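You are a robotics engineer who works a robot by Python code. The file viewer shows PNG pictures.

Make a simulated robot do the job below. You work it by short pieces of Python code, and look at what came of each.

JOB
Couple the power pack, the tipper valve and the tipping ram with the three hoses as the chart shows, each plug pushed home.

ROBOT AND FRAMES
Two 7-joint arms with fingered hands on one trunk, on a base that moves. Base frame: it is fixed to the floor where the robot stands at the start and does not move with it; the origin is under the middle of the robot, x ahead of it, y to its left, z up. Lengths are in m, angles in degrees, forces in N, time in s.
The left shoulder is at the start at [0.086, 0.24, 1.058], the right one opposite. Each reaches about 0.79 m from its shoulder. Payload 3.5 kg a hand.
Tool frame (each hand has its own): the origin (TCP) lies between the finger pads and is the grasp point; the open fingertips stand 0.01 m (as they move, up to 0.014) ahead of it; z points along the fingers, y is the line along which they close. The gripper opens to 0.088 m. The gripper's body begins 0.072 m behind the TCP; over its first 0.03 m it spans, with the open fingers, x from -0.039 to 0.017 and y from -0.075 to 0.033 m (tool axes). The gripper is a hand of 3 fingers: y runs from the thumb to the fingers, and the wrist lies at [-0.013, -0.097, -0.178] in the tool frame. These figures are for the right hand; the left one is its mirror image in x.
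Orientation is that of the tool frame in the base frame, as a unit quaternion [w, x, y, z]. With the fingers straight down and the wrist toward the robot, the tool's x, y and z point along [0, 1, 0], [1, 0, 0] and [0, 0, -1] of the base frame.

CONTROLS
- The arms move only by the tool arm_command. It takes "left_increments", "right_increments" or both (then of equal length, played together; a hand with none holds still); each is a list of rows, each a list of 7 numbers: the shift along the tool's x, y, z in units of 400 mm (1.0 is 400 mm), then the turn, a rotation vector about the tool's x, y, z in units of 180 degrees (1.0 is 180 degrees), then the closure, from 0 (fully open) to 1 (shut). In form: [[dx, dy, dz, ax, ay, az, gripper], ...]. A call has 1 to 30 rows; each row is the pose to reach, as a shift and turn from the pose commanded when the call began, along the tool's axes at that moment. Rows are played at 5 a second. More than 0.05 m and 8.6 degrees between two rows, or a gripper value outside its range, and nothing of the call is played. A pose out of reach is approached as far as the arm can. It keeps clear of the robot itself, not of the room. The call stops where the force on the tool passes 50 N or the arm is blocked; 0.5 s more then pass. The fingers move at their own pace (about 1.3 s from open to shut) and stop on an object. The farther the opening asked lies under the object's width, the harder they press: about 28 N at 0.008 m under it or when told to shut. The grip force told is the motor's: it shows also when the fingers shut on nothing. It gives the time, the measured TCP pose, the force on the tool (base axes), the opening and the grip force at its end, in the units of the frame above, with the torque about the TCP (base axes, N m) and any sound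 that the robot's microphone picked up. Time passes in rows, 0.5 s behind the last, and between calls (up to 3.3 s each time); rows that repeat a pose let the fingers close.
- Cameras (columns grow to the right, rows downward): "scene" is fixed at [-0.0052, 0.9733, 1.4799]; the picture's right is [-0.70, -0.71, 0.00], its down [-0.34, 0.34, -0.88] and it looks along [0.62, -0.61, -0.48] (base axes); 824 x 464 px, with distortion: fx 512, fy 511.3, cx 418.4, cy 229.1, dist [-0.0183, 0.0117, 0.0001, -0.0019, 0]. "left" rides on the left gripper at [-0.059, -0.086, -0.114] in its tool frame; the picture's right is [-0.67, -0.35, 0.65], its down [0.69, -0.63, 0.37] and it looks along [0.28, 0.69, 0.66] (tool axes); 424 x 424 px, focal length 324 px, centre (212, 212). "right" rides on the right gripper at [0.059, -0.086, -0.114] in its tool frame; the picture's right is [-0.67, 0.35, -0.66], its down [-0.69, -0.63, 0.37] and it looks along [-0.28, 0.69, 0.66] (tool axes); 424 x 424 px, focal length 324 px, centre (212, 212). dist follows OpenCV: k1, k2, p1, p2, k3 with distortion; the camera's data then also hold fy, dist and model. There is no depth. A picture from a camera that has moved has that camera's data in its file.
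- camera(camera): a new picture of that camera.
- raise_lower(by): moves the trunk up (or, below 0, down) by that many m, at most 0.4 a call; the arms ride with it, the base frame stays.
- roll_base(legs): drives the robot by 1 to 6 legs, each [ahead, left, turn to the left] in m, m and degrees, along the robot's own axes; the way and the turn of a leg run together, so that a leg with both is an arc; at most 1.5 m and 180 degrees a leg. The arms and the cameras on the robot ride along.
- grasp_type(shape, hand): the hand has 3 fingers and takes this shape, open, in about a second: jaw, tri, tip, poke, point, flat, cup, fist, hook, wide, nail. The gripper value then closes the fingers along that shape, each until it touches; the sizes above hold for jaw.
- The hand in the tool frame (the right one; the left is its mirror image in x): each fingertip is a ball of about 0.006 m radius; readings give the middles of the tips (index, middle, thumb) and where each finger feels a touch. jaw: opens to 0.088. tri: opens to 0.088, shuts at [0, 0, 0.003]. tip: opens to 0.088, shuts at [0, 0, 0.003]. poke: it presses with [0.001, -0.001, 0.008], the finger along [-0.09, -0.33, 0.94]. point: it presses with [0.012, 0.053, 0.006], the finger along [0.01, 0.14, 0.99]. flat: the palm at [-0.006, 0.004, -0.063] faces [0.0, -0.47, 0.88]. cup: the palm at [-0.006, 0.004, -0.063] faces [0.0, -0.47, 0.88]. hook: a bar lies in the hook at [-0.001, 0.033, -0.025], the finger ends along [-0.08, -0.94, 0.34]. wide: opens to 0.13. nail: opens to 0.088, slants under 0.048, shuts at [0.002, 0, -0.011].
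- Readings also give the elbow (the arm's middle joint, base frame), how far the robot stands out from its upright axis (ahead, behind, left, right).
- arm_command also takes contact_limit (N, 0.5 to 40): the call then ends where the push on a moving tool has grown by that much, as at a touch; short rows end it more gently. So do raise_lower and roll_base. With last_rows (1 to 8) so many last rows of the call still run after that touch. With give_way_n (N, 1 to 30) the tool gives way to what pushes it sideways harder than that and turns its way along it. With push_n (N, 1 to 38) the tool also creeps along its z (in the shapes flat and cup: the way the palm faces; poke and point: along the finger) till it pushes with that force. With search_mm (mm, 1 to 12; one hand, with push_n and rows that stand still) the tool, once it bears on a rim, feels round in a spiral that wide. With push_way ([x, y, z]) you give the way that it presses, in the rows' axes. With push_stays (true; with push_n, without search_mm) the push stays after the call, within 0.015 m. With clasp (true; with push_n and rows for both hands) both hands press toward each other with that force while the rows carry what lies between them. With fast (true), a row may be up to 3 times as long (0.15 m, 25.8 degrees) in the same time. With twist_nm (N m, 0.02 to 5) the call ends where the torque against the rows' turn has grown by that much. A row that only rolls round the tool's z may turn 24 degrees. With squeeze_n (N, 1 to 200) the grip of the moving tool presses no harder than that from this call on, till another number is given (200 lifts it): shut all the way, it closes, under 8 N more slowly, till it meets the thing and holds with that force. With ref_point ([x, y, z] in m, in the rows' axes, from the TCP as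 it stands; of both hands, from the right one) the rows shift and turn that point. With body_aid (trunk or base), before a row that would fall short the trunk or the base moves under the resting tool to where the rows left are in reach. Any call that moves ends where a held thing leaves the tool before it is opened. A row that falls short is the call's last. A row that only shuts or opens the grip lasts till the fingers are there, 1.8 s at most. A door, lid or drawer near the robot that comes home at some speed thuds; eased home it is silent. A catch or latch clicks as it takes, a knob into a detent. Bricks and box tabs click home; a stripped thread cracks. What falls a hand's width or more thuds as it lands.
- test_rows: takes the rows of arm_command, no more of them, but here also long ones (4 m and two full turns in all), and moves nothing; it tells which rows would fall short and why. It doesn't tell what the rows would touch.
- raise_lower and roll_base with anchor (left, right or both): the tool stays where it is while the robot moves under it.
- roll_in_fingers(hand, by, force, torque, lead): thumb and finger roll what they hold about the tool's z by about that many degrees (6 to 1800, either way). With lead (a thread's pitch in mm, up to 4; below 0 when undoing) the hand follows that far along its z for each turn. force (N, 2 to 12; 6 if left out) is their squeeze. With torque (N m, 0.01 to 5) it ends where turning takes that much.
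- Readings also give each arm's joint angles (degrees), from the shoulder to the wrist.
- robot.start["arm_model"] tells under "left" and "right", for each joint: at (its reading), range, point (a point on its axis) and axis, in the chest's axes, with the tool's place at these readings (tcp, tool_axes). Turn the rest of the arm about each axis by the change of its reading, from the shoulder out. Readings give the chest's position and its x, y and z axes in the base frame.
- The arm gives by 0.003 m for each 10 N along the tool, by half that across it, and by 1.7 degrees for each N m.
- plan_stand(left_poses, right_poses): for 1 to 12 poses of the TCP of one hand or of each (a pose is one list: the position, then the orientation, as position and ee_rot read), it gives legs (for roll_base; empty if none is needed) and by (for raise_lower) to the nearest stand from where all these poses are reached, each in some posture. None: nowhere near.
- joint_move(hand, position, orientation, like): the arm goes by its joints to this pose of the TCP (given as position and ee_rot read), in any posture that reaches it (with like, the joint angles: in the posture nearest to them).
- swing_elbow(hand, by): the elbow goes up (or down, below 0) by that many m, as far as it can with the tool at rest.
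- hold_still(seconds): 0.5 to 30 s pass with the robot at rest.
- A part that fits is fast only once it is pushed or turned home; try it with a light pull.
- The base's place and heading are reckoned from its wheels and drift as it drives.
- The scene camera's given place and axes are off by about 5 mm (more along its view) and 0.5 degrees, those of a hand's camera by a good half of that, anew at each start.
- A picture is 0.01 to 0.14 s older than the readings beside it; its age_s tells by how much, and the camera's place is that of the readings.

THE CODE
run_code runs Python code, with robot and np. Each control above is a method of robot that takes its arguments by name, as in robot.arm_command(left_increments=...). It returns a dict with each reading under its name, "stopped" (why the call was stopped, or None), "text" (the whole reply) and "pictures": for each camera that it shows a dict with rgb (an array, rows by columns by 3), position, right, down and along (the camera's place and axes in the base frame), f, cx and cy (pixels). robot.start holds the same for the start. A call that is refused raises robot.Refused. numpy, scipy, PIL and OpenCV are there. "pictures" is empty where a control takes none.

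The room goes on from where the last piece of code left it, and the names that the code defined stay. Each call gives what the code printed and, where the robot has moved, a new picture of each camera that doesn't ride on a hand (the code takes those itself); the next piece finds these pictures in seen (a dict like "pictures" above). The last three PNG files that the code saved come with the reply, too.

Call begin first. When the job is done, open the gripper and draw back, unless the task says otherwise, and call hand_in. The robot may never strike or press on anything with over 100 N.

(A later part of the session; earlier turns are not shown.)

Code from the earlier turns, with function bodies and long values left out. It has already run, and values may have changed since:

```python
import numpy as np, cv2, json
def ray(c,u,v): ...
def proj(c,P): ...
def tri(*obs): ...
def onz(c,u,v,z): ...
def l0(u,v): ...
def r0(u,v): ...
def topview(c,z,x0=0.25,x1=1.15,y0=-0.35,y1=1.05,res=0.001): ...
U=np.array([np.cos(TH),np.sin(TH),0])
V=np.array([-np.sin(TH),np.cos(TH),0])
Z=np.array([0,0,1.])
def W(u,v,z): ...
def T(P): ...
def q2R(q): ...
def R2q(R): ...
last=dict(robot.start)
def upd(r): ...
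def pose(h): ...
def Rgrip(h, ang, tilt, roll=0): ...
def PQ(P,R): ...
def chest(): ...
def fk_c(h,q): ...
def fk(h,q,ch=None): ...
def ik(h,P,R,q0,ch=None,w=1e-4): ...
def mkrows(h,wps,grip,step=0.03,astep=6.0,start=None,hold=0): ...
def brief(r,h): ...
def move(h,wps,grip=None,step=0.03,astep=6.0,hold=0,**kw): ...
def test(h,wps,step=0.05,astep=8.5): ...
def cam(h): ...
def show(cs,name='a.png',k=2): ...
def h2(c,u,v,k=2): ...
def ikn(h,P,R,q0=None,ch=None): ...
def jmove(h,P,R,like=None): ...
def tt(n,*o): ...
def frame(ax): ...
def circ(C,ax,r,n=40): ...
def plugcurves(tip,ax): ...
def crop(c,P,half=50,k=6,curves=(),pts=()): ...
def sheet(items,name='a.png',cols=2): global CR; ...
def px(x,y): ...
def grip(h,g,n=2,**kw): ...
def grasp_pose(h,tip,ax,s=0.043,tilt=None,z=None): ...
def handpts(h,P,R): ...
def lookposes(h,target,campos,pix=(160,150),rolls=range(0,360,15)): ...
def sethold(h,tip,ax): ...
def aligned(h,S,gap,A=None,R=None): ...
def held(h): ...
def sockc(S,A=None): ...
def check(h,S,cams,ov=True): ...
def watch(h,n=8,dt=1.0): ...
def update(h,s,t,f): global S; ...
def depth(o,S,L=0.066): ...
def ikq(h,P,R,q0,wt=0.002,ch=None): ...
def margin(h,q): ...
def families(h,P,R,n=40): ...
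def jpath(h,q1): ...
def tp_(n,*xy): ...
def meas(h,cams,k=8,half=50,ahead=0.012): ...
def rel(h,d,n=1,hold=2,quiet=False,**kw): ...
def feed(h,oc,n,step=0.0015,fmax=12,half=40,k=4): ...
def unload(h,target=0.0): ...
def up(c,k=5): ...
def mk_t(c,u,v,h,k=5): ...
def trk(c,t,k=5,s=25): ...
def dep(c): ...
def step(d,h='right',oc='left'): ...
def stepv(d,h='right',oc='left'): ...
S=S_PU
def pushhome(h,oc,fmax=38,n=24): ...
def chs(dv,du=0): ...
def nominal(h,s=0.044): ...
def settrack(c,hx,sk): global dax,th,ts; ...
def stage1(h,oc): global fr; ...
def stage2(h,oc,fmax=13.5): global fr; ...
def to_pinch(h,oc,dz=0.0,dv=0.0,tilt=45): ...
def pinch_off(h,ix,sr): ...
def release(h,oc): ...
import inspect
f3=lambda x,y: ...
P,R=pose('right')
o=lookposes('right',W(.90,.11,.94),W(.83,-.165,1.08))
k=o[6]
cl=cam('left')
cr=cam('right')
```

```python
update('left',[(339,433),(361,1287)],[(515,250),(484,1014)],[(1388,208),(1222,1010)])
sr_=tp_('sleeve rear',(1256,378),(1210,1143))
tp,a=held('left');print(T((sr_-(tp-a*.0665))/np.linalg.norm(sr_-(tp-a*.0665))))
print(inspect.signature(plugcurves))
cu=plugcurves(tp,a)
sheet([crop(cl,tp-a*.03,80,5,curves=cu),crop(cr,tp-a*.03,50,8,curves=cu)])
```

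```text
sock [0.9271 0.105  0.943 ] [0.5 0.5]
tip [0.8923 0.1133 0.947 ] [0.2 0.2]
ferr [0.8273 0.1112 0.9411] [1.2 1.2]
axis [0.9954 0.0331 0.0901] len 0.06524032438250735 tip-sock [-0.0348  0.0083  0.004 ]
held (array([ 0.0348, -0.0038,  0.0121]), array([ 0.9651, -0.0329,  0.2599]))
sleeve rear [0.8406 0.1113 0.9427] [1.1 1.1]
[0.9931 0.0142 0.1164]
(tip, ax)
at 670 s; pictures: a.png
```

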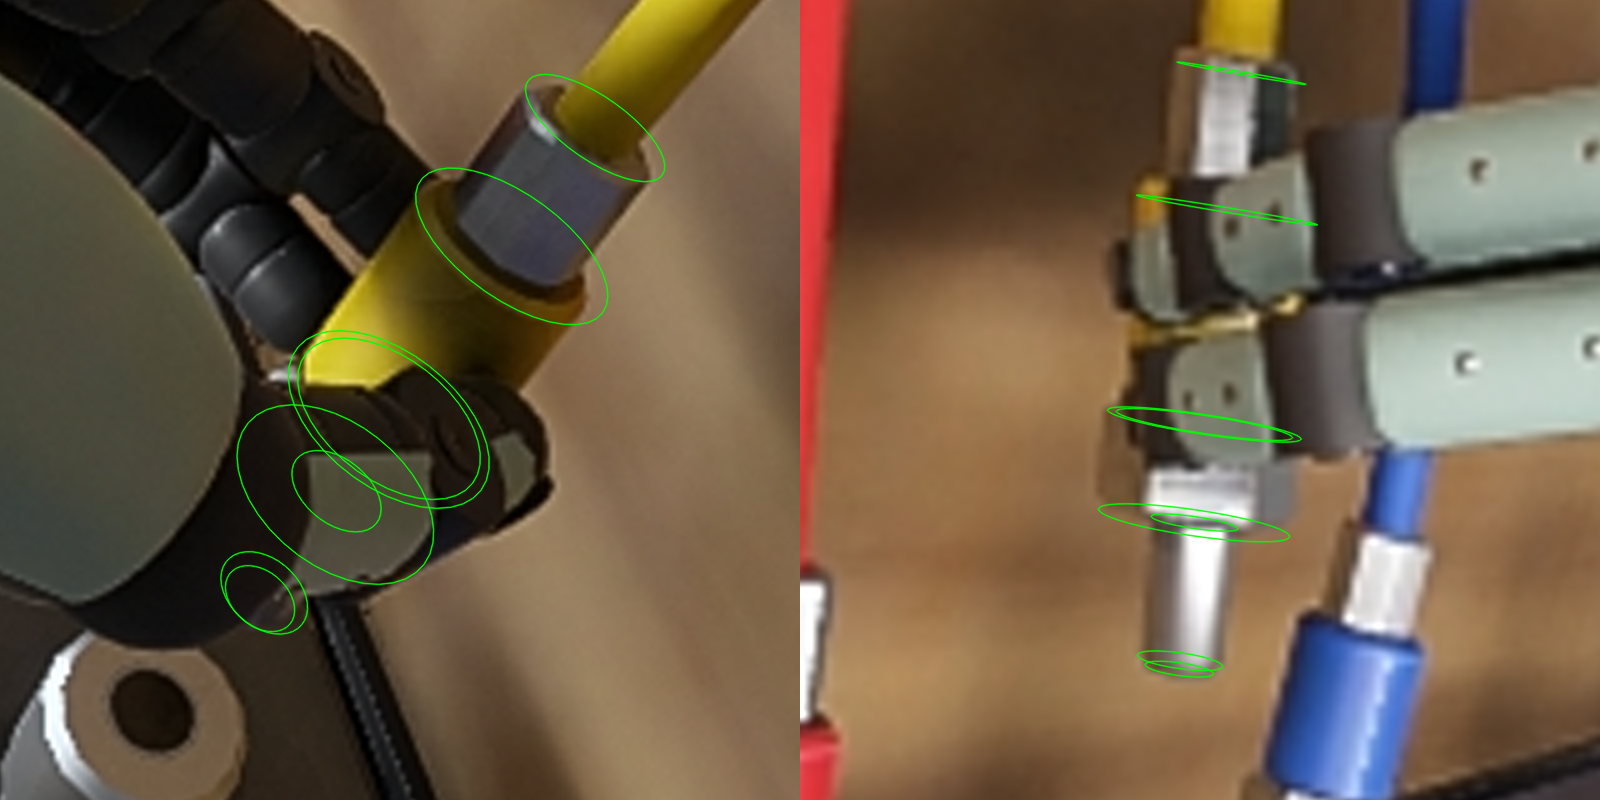

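```python
r=move('left',aligned('left',S,0.006),step=.004,astep=1,hold=3,contact_limit=4)
cl=cam('left');cr=cam('right');meas('left',[cl,cr],k=10,half=40,ahead=0)
```

```text
left t=672.5 stop: None uvz [0.8835 0.1043 0.9456] F [ 0.3  0.7 -0.6] M [ 0.   -0.02  0.  ] w 0.0156 g 12.7 q [72.4, 26.5, -42.0, 56.2, 107.3, -80.6, -43.0]
   | left_mean force: [0.19, -0.07, -0.62]
   | left_touch: [[-0.005, 0.0078, 0.0034], [0.0088, 0.0068, 0.0037], [-0.001, -0.0109, 0.0024]]
   | right_mean force: [-0.03, 0.27, -0.05]
   | left joints allow a turn about the tool's z of: [20.0, -180.0]
at 673 s; pictures: scene, a.png
```

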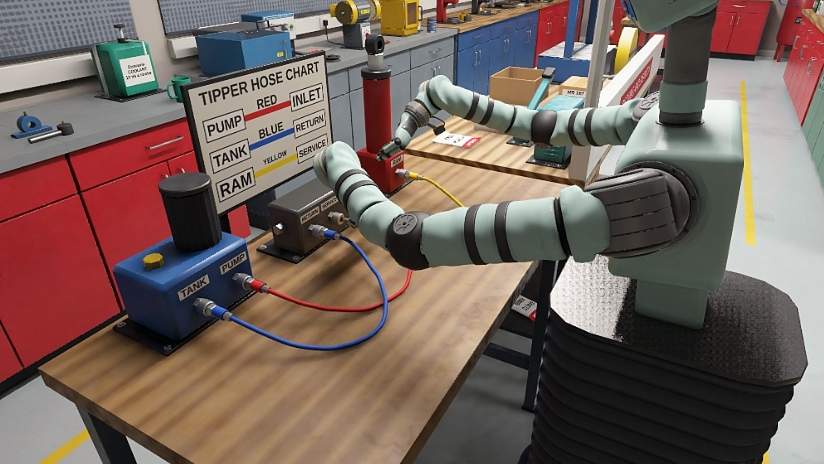

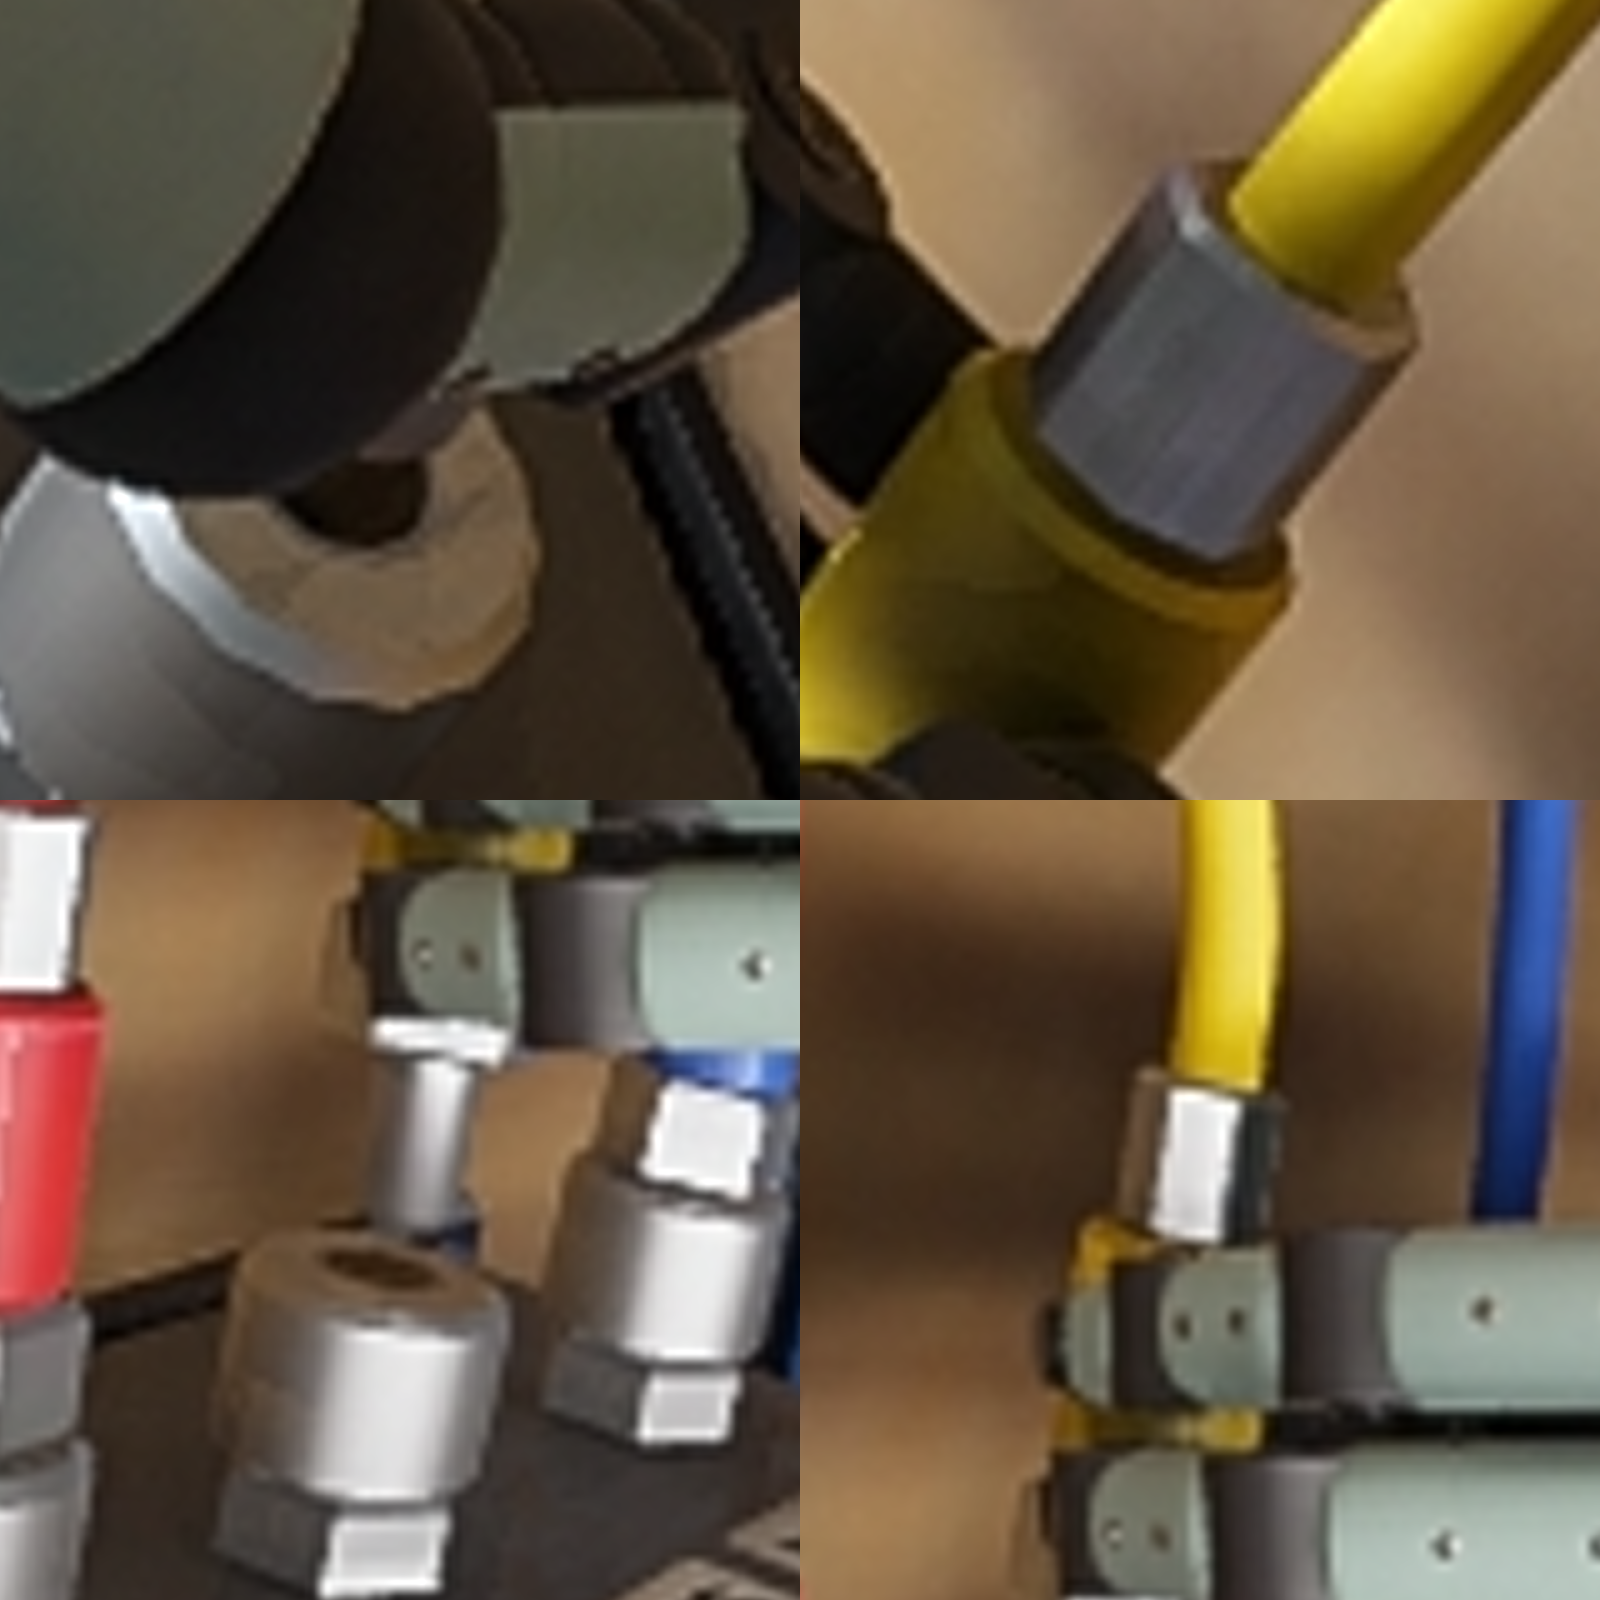

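```python
update('left',[(345,467),(382,1267)],[(393,400),(408,1218)],[(1298,252),(1212,1085)])
settrack(cr,(1195,1150),(370,1420))
```

```text
sock [0.9272 0.1061 0.9424] [0.2 0.2]
tip [0.9213 0.1067 0.9434] [0.5 0.5]
ferr [0.8562 0.1057 0.9422] [0.9 0.9]
axis [0.9997 0.0138 0.0187] len 0.06518457530507397 tip-sock [-0.0058  0.0005  0.0009]
held (array([ 0.0359, -0.0034,  0.0119]), array([ 0.9699, -0.0421,  0.2396]))
at 673 s; pictures: none, as the robot has not moved
```

```python
r=rel('left',W(0,-.0005,-.0009),1,hold=2)
r=rel('left',U*.013,7,hold=1,contact_limit=4)
cl=cam('left');cr=cam('right');print(dep(cr));sheet([crop(cl,S,40,10),crop(cr,S,40,10)])
```

```text
left t=673.8 stop: None uvz [0.8852 0.1013 0.945 ] F [-0.1 -0.4 -0.8] M [-0.02 -0.04  0.02] w 0.0155 g 12.0 q [72.5, 26.2, -42.0, 55.9, 107.1, -80.4, -43.1]
   | left_mean force: [-0.2, -0.11, -0.7]
   | left_touch: [[-0.0057, 0.0083, 0.0022], [0.0093, 0.0072, 0.0029], [-0.001, -0.0114, 0.0013]]
   | right_mean force: [0.01, 0.02, 0.04]
   | left joints allow a turn about the tool's z of: [20.0, -180.0]
left t=675.6 stop: None uvz [0.897  0.1032 0.9438] F [-3.1 -0.8 -0.4] M [0.02 0.02 0.03] w 0.0156 g 11.6 q [74.6, 23.9, -41.1, 48.7, 108.3, -81.3, -47.6]
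   | left_touch: [[-0.006, 0.0083, 0.0033], [0.0092, 0.0084, 0.0027], [-0.0009, -0.0103, 0.0012]]
   | left joints allow a turn about the tool's z of: [10.0, -170.0]
(12.5, 0.99, 1.0)
at 676 s; pictures: scene, a.png
```

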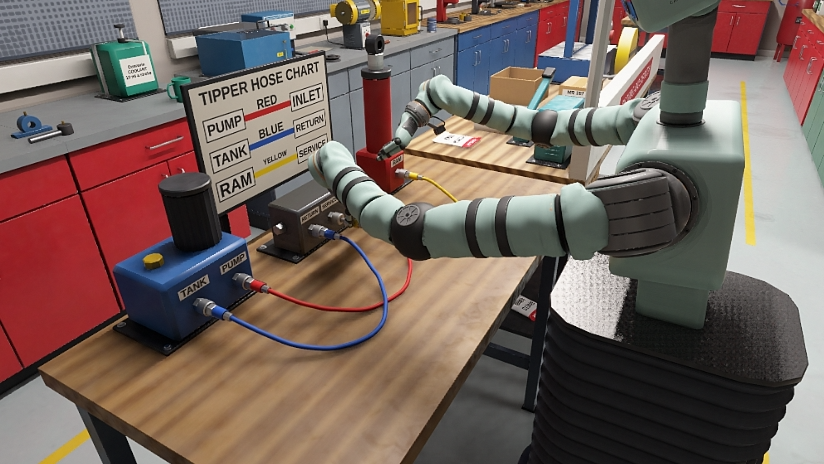

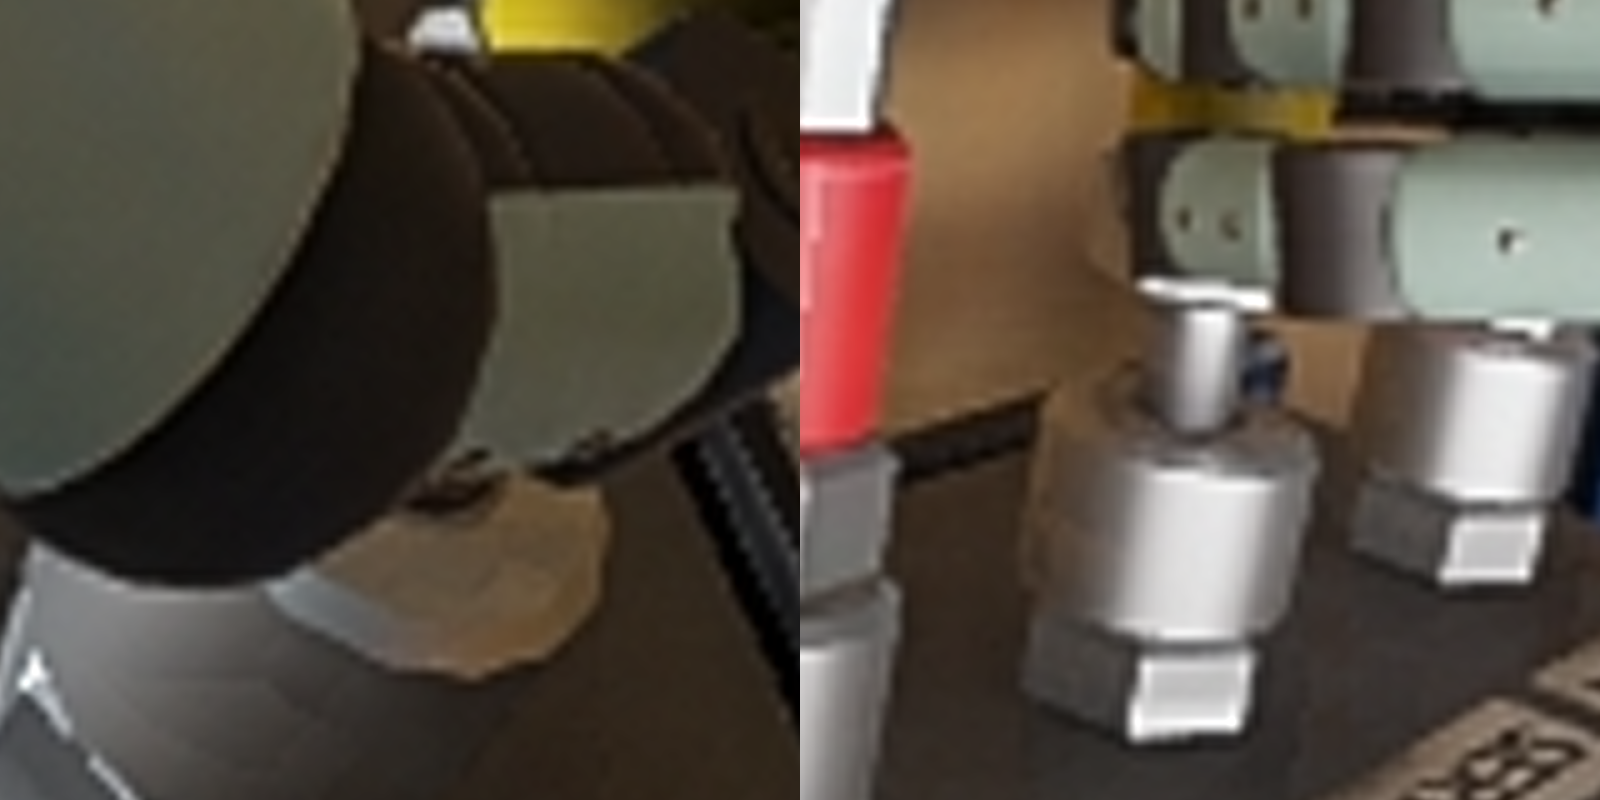

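```python
stage2('left','right')
```

```text
left t=676.5 stop: None uvz [0.8972 0.105  0.9444] F [-1.8  1.5  0.3] M [ 0.04 -0.01  0.06] w 0.0126 g 24.4 q [74.6, 23.9, -41.1, 48.7, 108.3, -81.3, -47.6]
   | left_mean force: [-3.21, -0.95, -0.6]
   | left_touch: [[-0.0088, 0.0071, 0.0028], [0.0089, 0.0076, 0.0024], [-0.0014, -0.0108, 0.0023]]
   | right_mean force: [0.05, -0.04, 0.27]
   | left joints allow a turn about the tool's z of: [10.0, -170.0]
   tips [[-0.0096, 0.0113, 0.0027], [0.0091, 0.0105, 0.0033], [-0.0018, -0.0139, 0.0011]]
(11.9, 0.98, 1.0) [-3.9  2.2  0.1] [ 0.04 -0.03  0.06] [-0.0113, 0.0101, 0.003] [-0.0019, -0.0151, 0.0015] None
(12.0, 0.97, 0.99) [-3.9  1.2 -0.1] [ 0.01 -0.02  0.08] [-0.0128, 0.0093, 0.0015] [-0.0044, -0.0159, 0.0032] None
(14.2, 0.98, 1.0) [-6.1 -0.7 -0.3] [-0.04  0.01  0.01] [-0.0049, 0.0112, 0.0031] [-0.0038, -0.0146, 0.0027] None
(14.7, 0.98, 0.99) [-7.8 -0.4 -0.6] [-0.02  0.01  0.04] [-0.0036, 0.0108, 0.0029] [-0.0026, -0.0146, 0.0015] None
(17.7, 0.99, 0.99) [-7.9  0.8 -0.4] [-0.01  0.01  0.04] [-0.0036, 0.0108, 0.0029] [0.0003, -0.0146, 0.0017] None
(18.8, 0.99, 0.99) [-7.4  2.3 -0.2] [0.02 0.01 0.08] [-0.0036, 0.0108, 0.0029] [0.0012, -0.015, 0.0015] None
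(20.0, 0.99, 0.99) [-10.9   1.8   0.1] [-0.02  0.02  0.06] [-0.0036, 0.0108, 0.0029] [0.0012, -0.015, 0.0015] None
(20.7, 0.99, 0.99) [-13.2   1.8   0. ] [0.04 0.06 0.07] [-0.0036, 0.0108, 0.0029] [0.0012, -0.015, 0.0015] None
(21.0, 0.99, 1.0) [-15.4   1.6   0.4] [-0.    0.06  0.04] [-0.0036, 0.0108, 0.0029] [0.0002, -0.0148, 0.0018] None
at 685 s; pictures: scene, a.png
```

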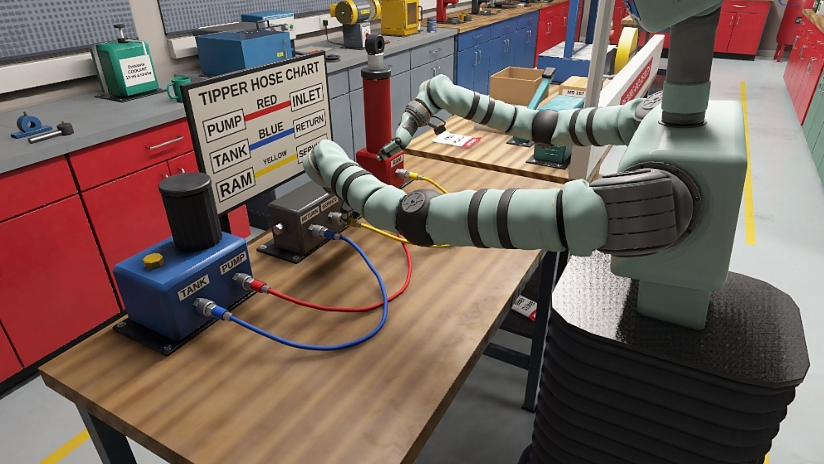

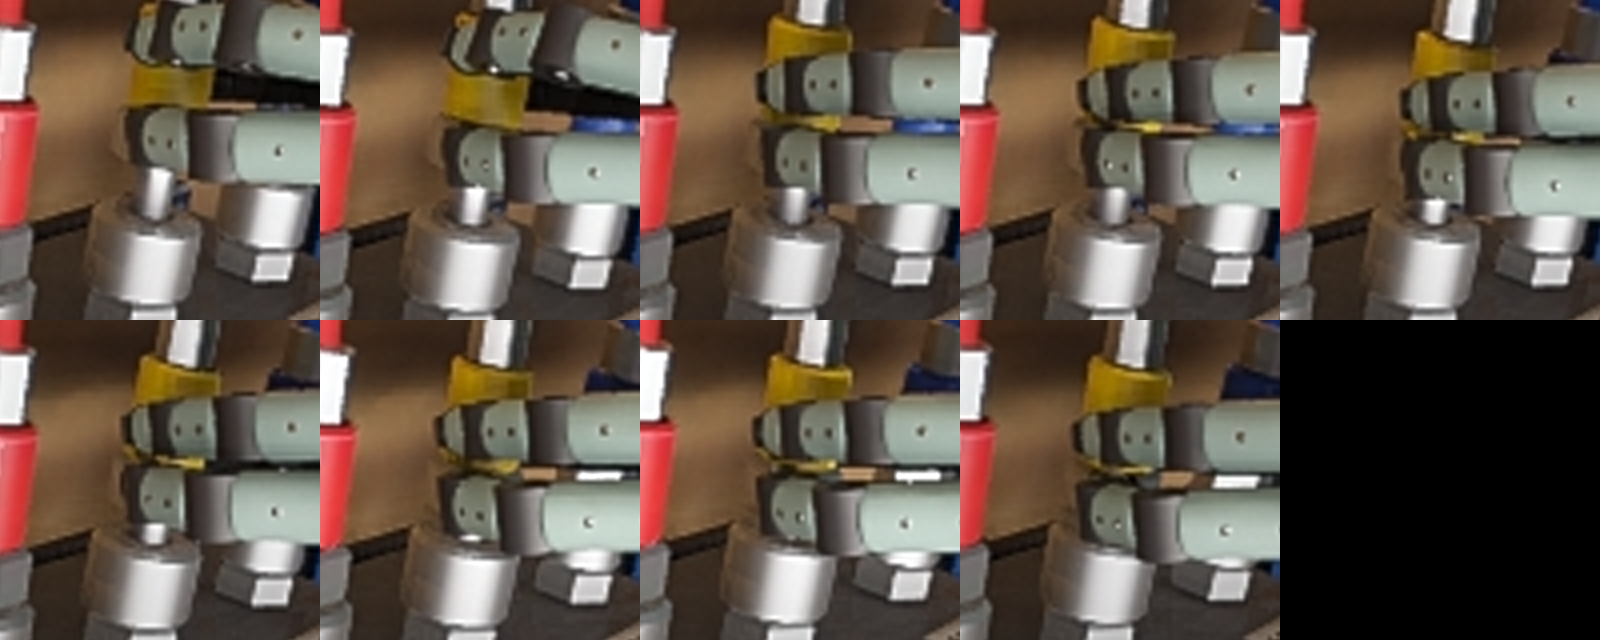

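```python
cl,cr=to_pinch('left','right',dz=-0.001,dv=-0.001)
P,R=pose('left');ft=[P+R@np.array(x) for x in last['left_fingertips']];print([T(x) for x in ft])
```

```text
left t=688.4 stop: None uvz [0.9073 0.1039 0.9436] F [-0.2  0.8 -0.6] M [-0.01 -0.04  0.03] w 0.034 g 0.1 q [76.9, 21.5, -40.1, 41.8, 108.8, -81.7, -51.3]
   | left_mean force: [-1.15, -0.19, 0.18]
   | right_mean force: [-0.26, -0.01, 0.21]
   | left joints allow a turn about the tool's z of: [10.0, -170.0]
   tips [[-0.0052, 0.0228, 0.0025], [0.0083, 0.0227, 0.0041], [0.0005, -0.0252, 0.0036]]
left t=690.2 stop: None uvz [0.8972 0.1039 0.9736] F [-1.5  0.6 -0.1] M [ 0.   -0.05  0.02] w 0.0345 g 0.1 q [77.0, 24.9, -40.1, 49.6, 109.7, -84.5, -44.3]
   | left joints allow a turn about the tool's z of: [10.0, -170.0]
left t=692.8 stop: None uvz [0.8579 0.1271 1.0125] F [0.6 0.7 0.4] M [-0.01 -0.02  0.02] w 0.0343 g 0.1 q [59.1, 40.6, -37.8, 97.1, 76.9, -64.0, -33.9]
   | left joints allow a turn about the tool's z of: [270.0, -90.0]
left t=695.5 stop: None uvz [0.858  0.127  1.0124] F [0.2 0.6 0.5] M [ 0.02 -0.01  0.01] w 0.036 g 0.0 q [59.1, 40.6, -37.8, 97.1, 76.9, -64.0, -33.9]
   | left_mean force: [0.0, 0.16, 0.06]
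   | right_mean force: [0.1, 0.02, 0.21]
   | left joints allow a turn about the tool's z of: [270.0, -90.0]
   tips [[0.0, 0.0227, 0.0031], [0.0068, -0.0029, -0.0386], [-0.0002, -0.0237, 0.0015]]
left t=696.9 stop: None uvz [0.8725 0.1041 0.9754] F [-0.5  0.9  0.5] M [0.   0.01 0.01] w 0.0356 g 0.1 q [58.4, 34.8, -40.2, 90.3, 71.5, -59.3, -37.7]
   | left joints allow a turn about the tool's z of: [270.0, -80.0]
left t=699.0 stop: None uvz [0.8783 0.1043 0.9426] F [ 0.1 -1.2  0. ] M [-0.06 -0.   -0.01] w 0.0356 g 0.0 q [55.9, 33.0, -41.1, 86.8, 69.4, -54.3, -42.4]
   | left joints allow a turn about the tool's z of: [270.0, -70.0]
elbow [0.5529 0.3963 1.0328]
[array([0.8805, 0.0816, 0.9405]), array([0.8556, 0.1074, 0.9745]), array([0.8793, 0.128 , 0.9413])]
at 699 s; pictures: scene, a.png
```

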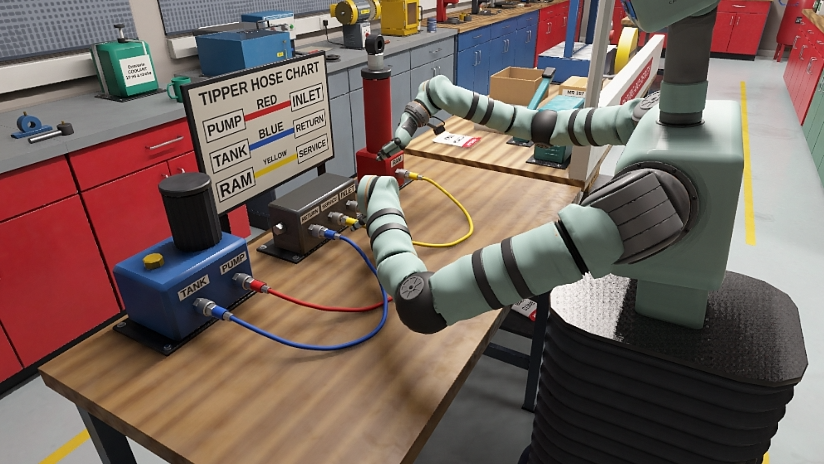

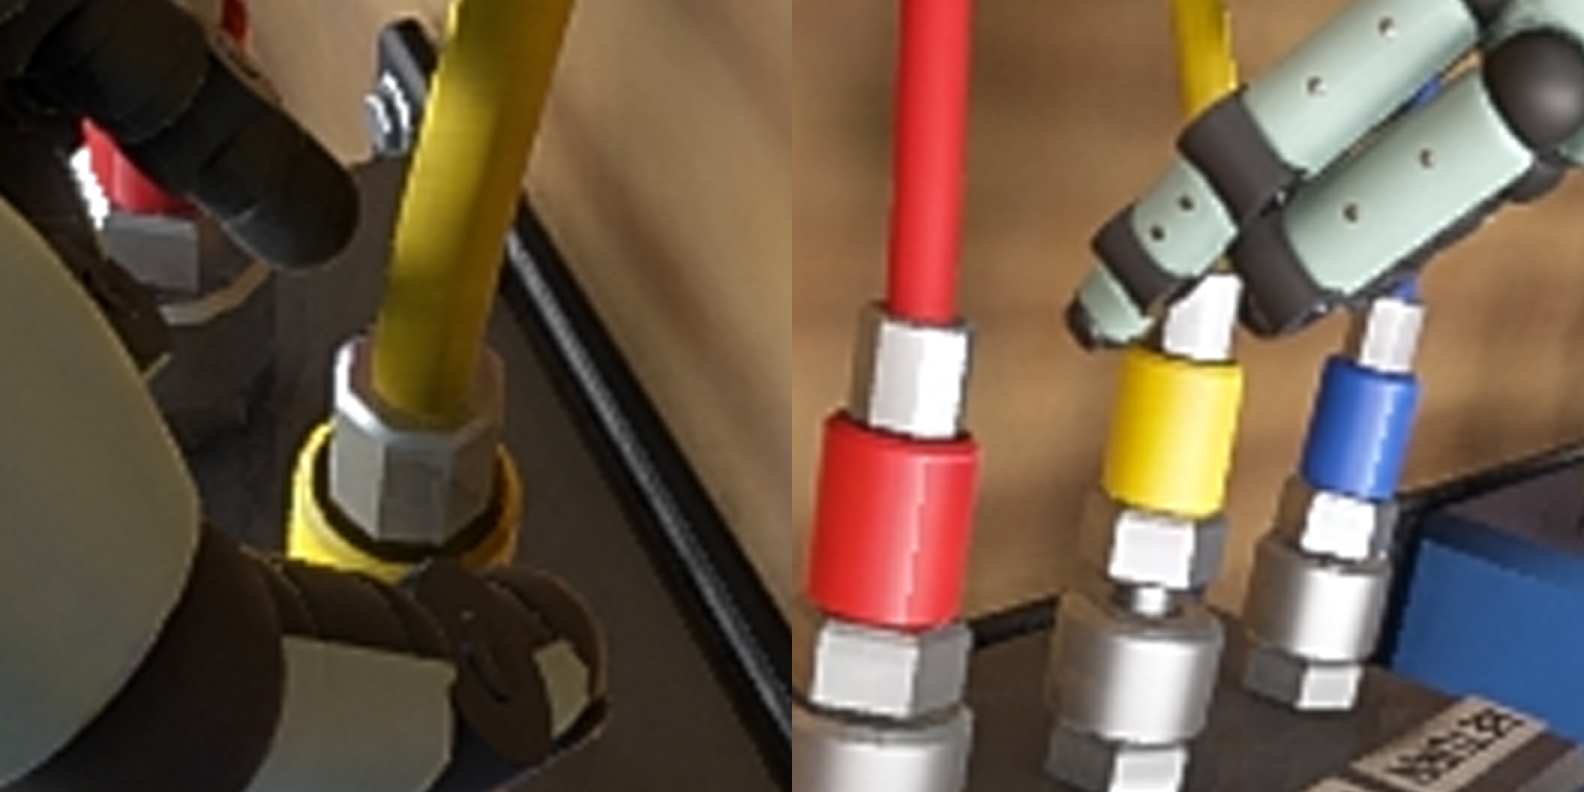

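```python
d=pinch_off('left',[(303,214),(1103,313)],[(407,488),(1184,358)])
```

```text
index [0.881  0.08   0.9408] [1.3 1.3]
sleeve rear [0.8884 0.105  0.941 ] [1. 1.]
off [-0.0006  0.0023  0.0003]
at 699 s; pictures: none, as the robot has not moved
```

```python
settrack(cr,(1160,548),(1140,690))
r=rel('left',W(-.0005,.0018,-.0003),2,hold=2)
r=grip('left',1.0,5,squeeze_n=12)
cr=cam('right');cl=cam('left');print(dep(cr));sheet([crop(cl,P,66,6),crop(cr,P+U*.015,66,6)])
```

```text
left t=699.9 stop: None uvz [0.8769 0.1054 0.9409] F [ 0.1  0.3 -0.3] M [ 0.   -0.02 -0.03] w 0.0356 g 0.0 q [55.5, 33.4, -41.0, 87.4, 69.3, -54.3, -42.3]
   | left_mean force: [0.05, 0.53, 0.35]
   | right_mean force: [0.29, 0.02, 0.36]
   | left joints allow a turn about the tool's z of: [270.0, -70.0]
left t=702.4 stop: None uvz [0.8778 0.1053 0.9431] F [-0.1 -0.8  1.7] M [ 0.01  0.01 -0.01] w 0.0095 g 5.7 q [55.6, 33.4, -41.0, 87.4, 69.4, -54.4, -42.2]
   | left_mean force: [0.35, -0.08, 0.56]
   | left_touch: [[-0.0015, 0.0053, 0.0043], -, [-0.0011, -0.0083, 0.0039]]
   | right_mean force: [0.05, -0.01, 0.01]
   | left joints allow a turn about the tool's z of: [270.0, -70.0]
   tips [[-0.0007, 0.0101, 0.0036], [0.0064, -0.0026, -0.0474], [-0.0004, -0.0113, 0.0028]]
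(0.0, 0.97, 1.0)
at 702 s; pictures: scene, a.png
```

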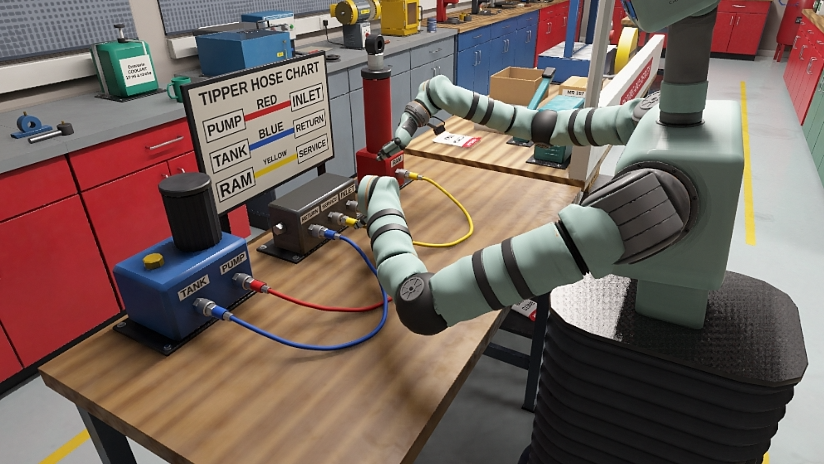

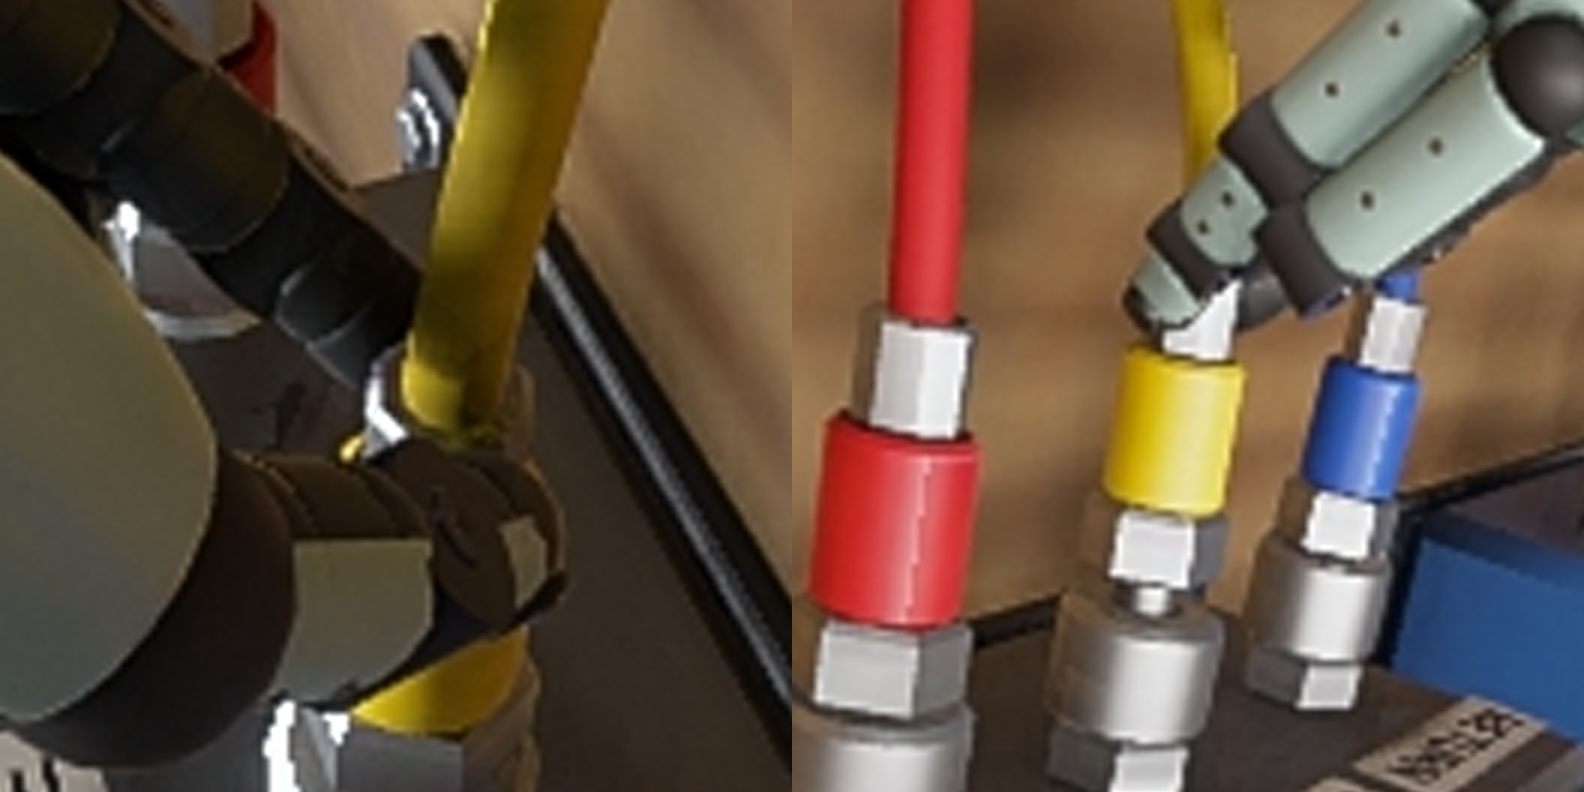

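```python
r=grip('left',1.0,3)
fr=[];pushhome('left','right')
sheet([crop(c,S-U*.025,40,4) for c in fr[-10:]],cols=5)
```

```text
left t=703.2 stop: None uvz [0.8779 0.1055 0.9431] F [-0.1 -0.1  1.3] M [-0.02 -0.02 -0.02] w 0.0099 g 5.4 q [55.6, 33.4, -41.0, 87.4, 69.4, -54.4, -42.2]
   | left_mean force: [0.16, -0.51, 1.41]
   | left_touch: [[-0.0016, 0.0056, 0.004], -, [-0.0012, -0.0083, 0.0041]]
   | right_mean force: [-0.06, 0.08, -0.05]
   | left joints allow a turn about the tool's z of: [270.0, -70.0]
   tips [[-0.0007, 0.0101, 0.0036], [0.0071, -0.0029, -0.0473], [-0.0004, -0.0113, 0.0028]]
(-0.2, 0.97, 1.0) [-1.7 -0.4  2. ] [0.01 0.02 0.02] [-0.0033, 0.0087, 0.0034] [-0.0016, -0.0105, 0.0019] None
(-0.2, 0.97, 0.99) [-3.7 -0.9  1.5] [ 0.03  0.   -0.02] [-0.0004, 0.0083, 0.0031] [-0.0016, -0.0105, 0.0019] None
(-0.2, 0.94, 0.99) [-4.9 -0.7  1.5] [ 0.    0.04 -0.01] [-0.0004, 0.0083, 0.0031] [-0.0016, -0.0105, 0.0019] None
(0.0, 0.97, 0.99) [-10.6  -0.4   0.2] [ 0.01  0.05 -0.11] [-0.001, 0.0081, 0.0018] [-0.0016, -0.0105, 0.0019] None
(0.0, 0.97, 1.0) [-13.7  -1.1   1.6] [-0.01  0.06 -0.08] [-0.001, 0.0081, 0.0018] [-0.0016, -0.0105, 0.0019] None
(0.4, 0.9, 0.99) [-18.   -1.5   1. ] [ 0.03  0.07 -0.12] [-0.0012, 0.0071, 0.0022] [-0.0016, -0.0105, 0.0019] None
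(1.0, 0.93, 0.99) [-22.   -2.5   0.8] [ 0.03  0.11 -0.11] [-0.0012, 0.0071, 0.0022] [-0.0016, -0.0105, 0.0019] None
(1.4, 0.93, 0.99) [-24.7  -3.1   0.5] [-0.04  0.11 -0.14] [-0.0012, 0.0071, 0.0022] [-0.0016, -0.0105, 0.0019] None
(1.8, 0.94, 1.0) [-28.   -2.7   1. ] [ 0.04  0.12 -0.14] [-0.0016, 0.0072, 0.0017] [-0.0016, -0.0105, 0.0019] None
(5.7, 0.86, 0.99) [-24.4  -2.7   1.2] [-0.01  0.13 -0.12] [-0.002, 0.0057, 0.0018] [-0.0016, -0.0105, 0.0019] None
(5.7, 0.89, 1.0) [-26.1  -1.9   1.2] [ 0.03  0.12 -0.11] [-0.002, 0.0057, 0.0018] [-0.0013, -0.0112, 0.0023] None
(-18.8, 0.84, 0.99) [-31.3  -1.    0.8] [ 0.02  0.16 -0.11] [-0.0018, 0.0055, 0.0019] [-0.0021, -0.0116, 0.0022] None
(-19.0, 0.85, 0.99) [-33.4  -1.9  -0.6] [ 0.02  0.18 -0.11] [-0.0018, 0.0055, 0.0019] [-0.0021, -0.0116, 0.0022] None
(5.8, 0.85, 0.99) [-37.6  -0.   -1.1] [ 0.06  0.2  -0.05] [-0.0018, 0.0055, 0.0019] [-0.0021, -0.0116, 0.0022] None
(6.0, 0.84, 0.99) [-40.6  -0.7  -1.5] [ 0.05  0.16 -0.09] [-0.0018, 0.0052, 0.0013] [-0.0032, -0.0127, 0.0019] None
at 717 s; pictures: scene, a.png
```

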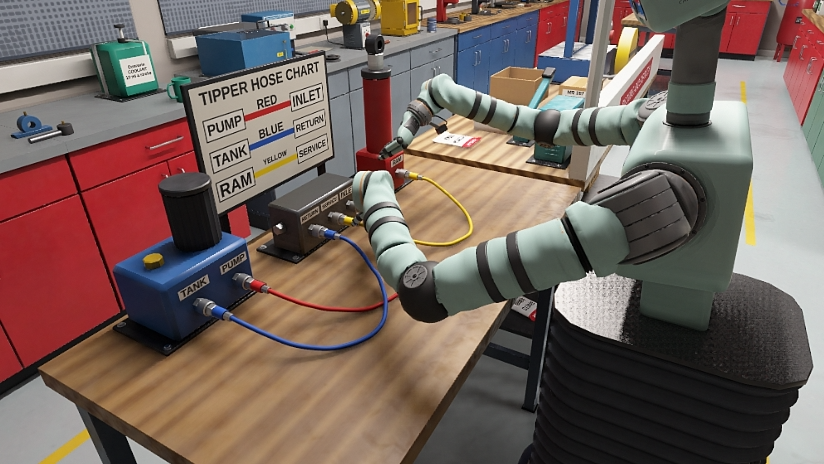

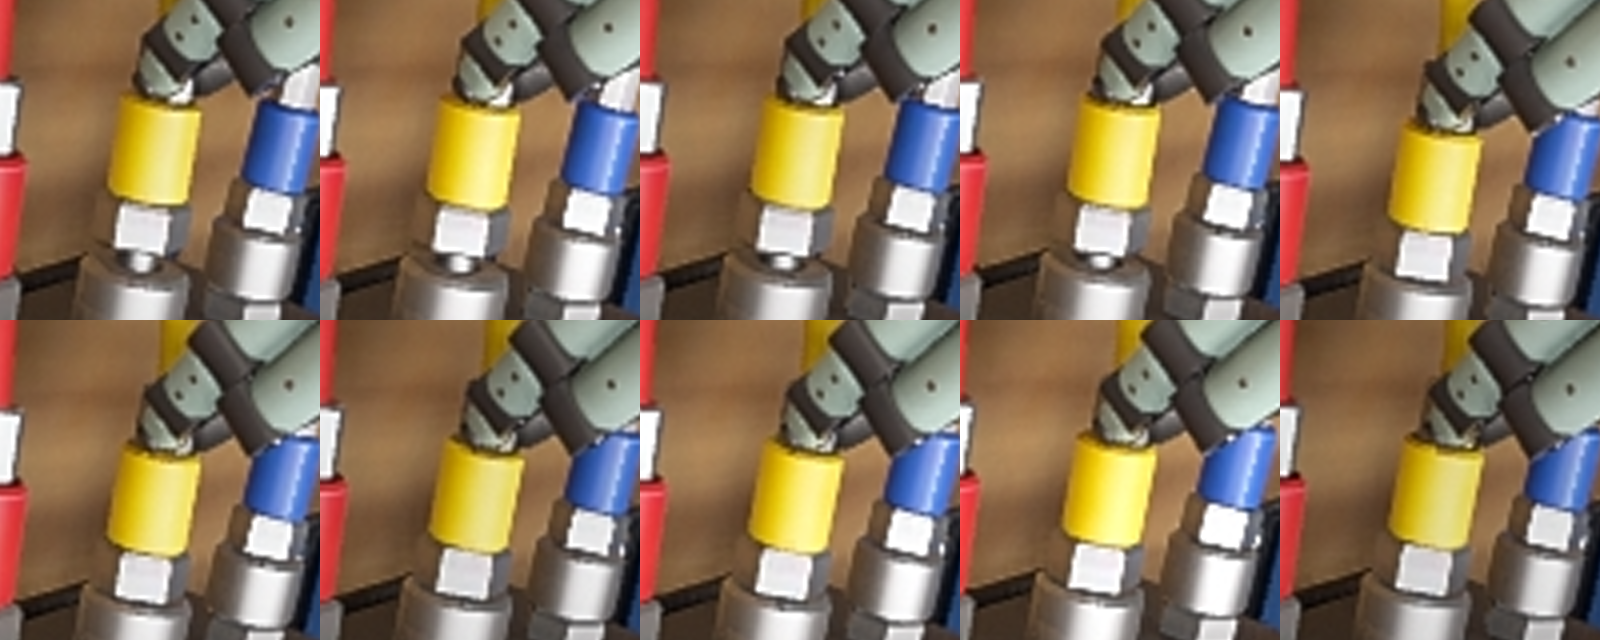

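```python
release('left','right')
r=rel('left',Z*.06-U*.05+V*.02,6,hold=2)
cr=cam('right');cl=cam('left')
sheet([crop(cr,W(.91,.09,.942),66,6),crop(cr,W(.92,.44,.94),33,12)],name='b.png')
```

```text
[-5.9 -0.7  2.6]
left t=723.1 stop: None uvz [0.8862 0.1048 0.9468] F [ 0.6 -0.4 -0.9] M [-0.03 -0.    0.  ] w 0.0358 g 0.0 q [57.4, 32.8, -41.2, 84.9, 70.6, -54.3, -43.3]
   | left_mean force: [0.13, -0.3, 1.07]
   | right_mean force: [-0.17, -0.06, 0.13]
   | left joints allow a turn about the tool's z of: [260.0, -70.0]
   tips [[-0.0002, 0.0229, 0.0035], [0.0076, -0.0032, -0.0403], [0.0001, -0.0241, 0.0017]]
left t=725.8 stop: None uvz [0.8706 0.1038 0.9947] F [-0.2 -0.3 -0.7] M [-0.03  0.02 -0.03] w 0.0355 g 0.0 q [60.2, 36.3, -40.3, 92.3, 72.7, -61.0, -34.9]
   | left_mean force: [-0.13, -0.07, 0.09]
   | right_mean force: [-0.47, 0.03, -0.37]
   | left joints allow a turn about the tool's z of: [270.0, -80.0]
(5.2, 0.89, 1.0)
left t=727.5 stop: None uvz [0.8203 0.1244 1.057 ] F [-0.5  0.   0.1] M [-0.   -0.01 -0.01] w 0.0355 g 0.0 q [61.7, 45.6, -37.6, 107.8, 78.6, -69.7, -22.4]
   | left_mean force: [-0.35, -0.05, -0.36]
   | right_mean force: [-0.14, 0.11, 0.16]
   | left joints allow a turn about the tool's z of: [270.0, -110.0]
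at 728 s; pictures: scene, a.png, b.png
```

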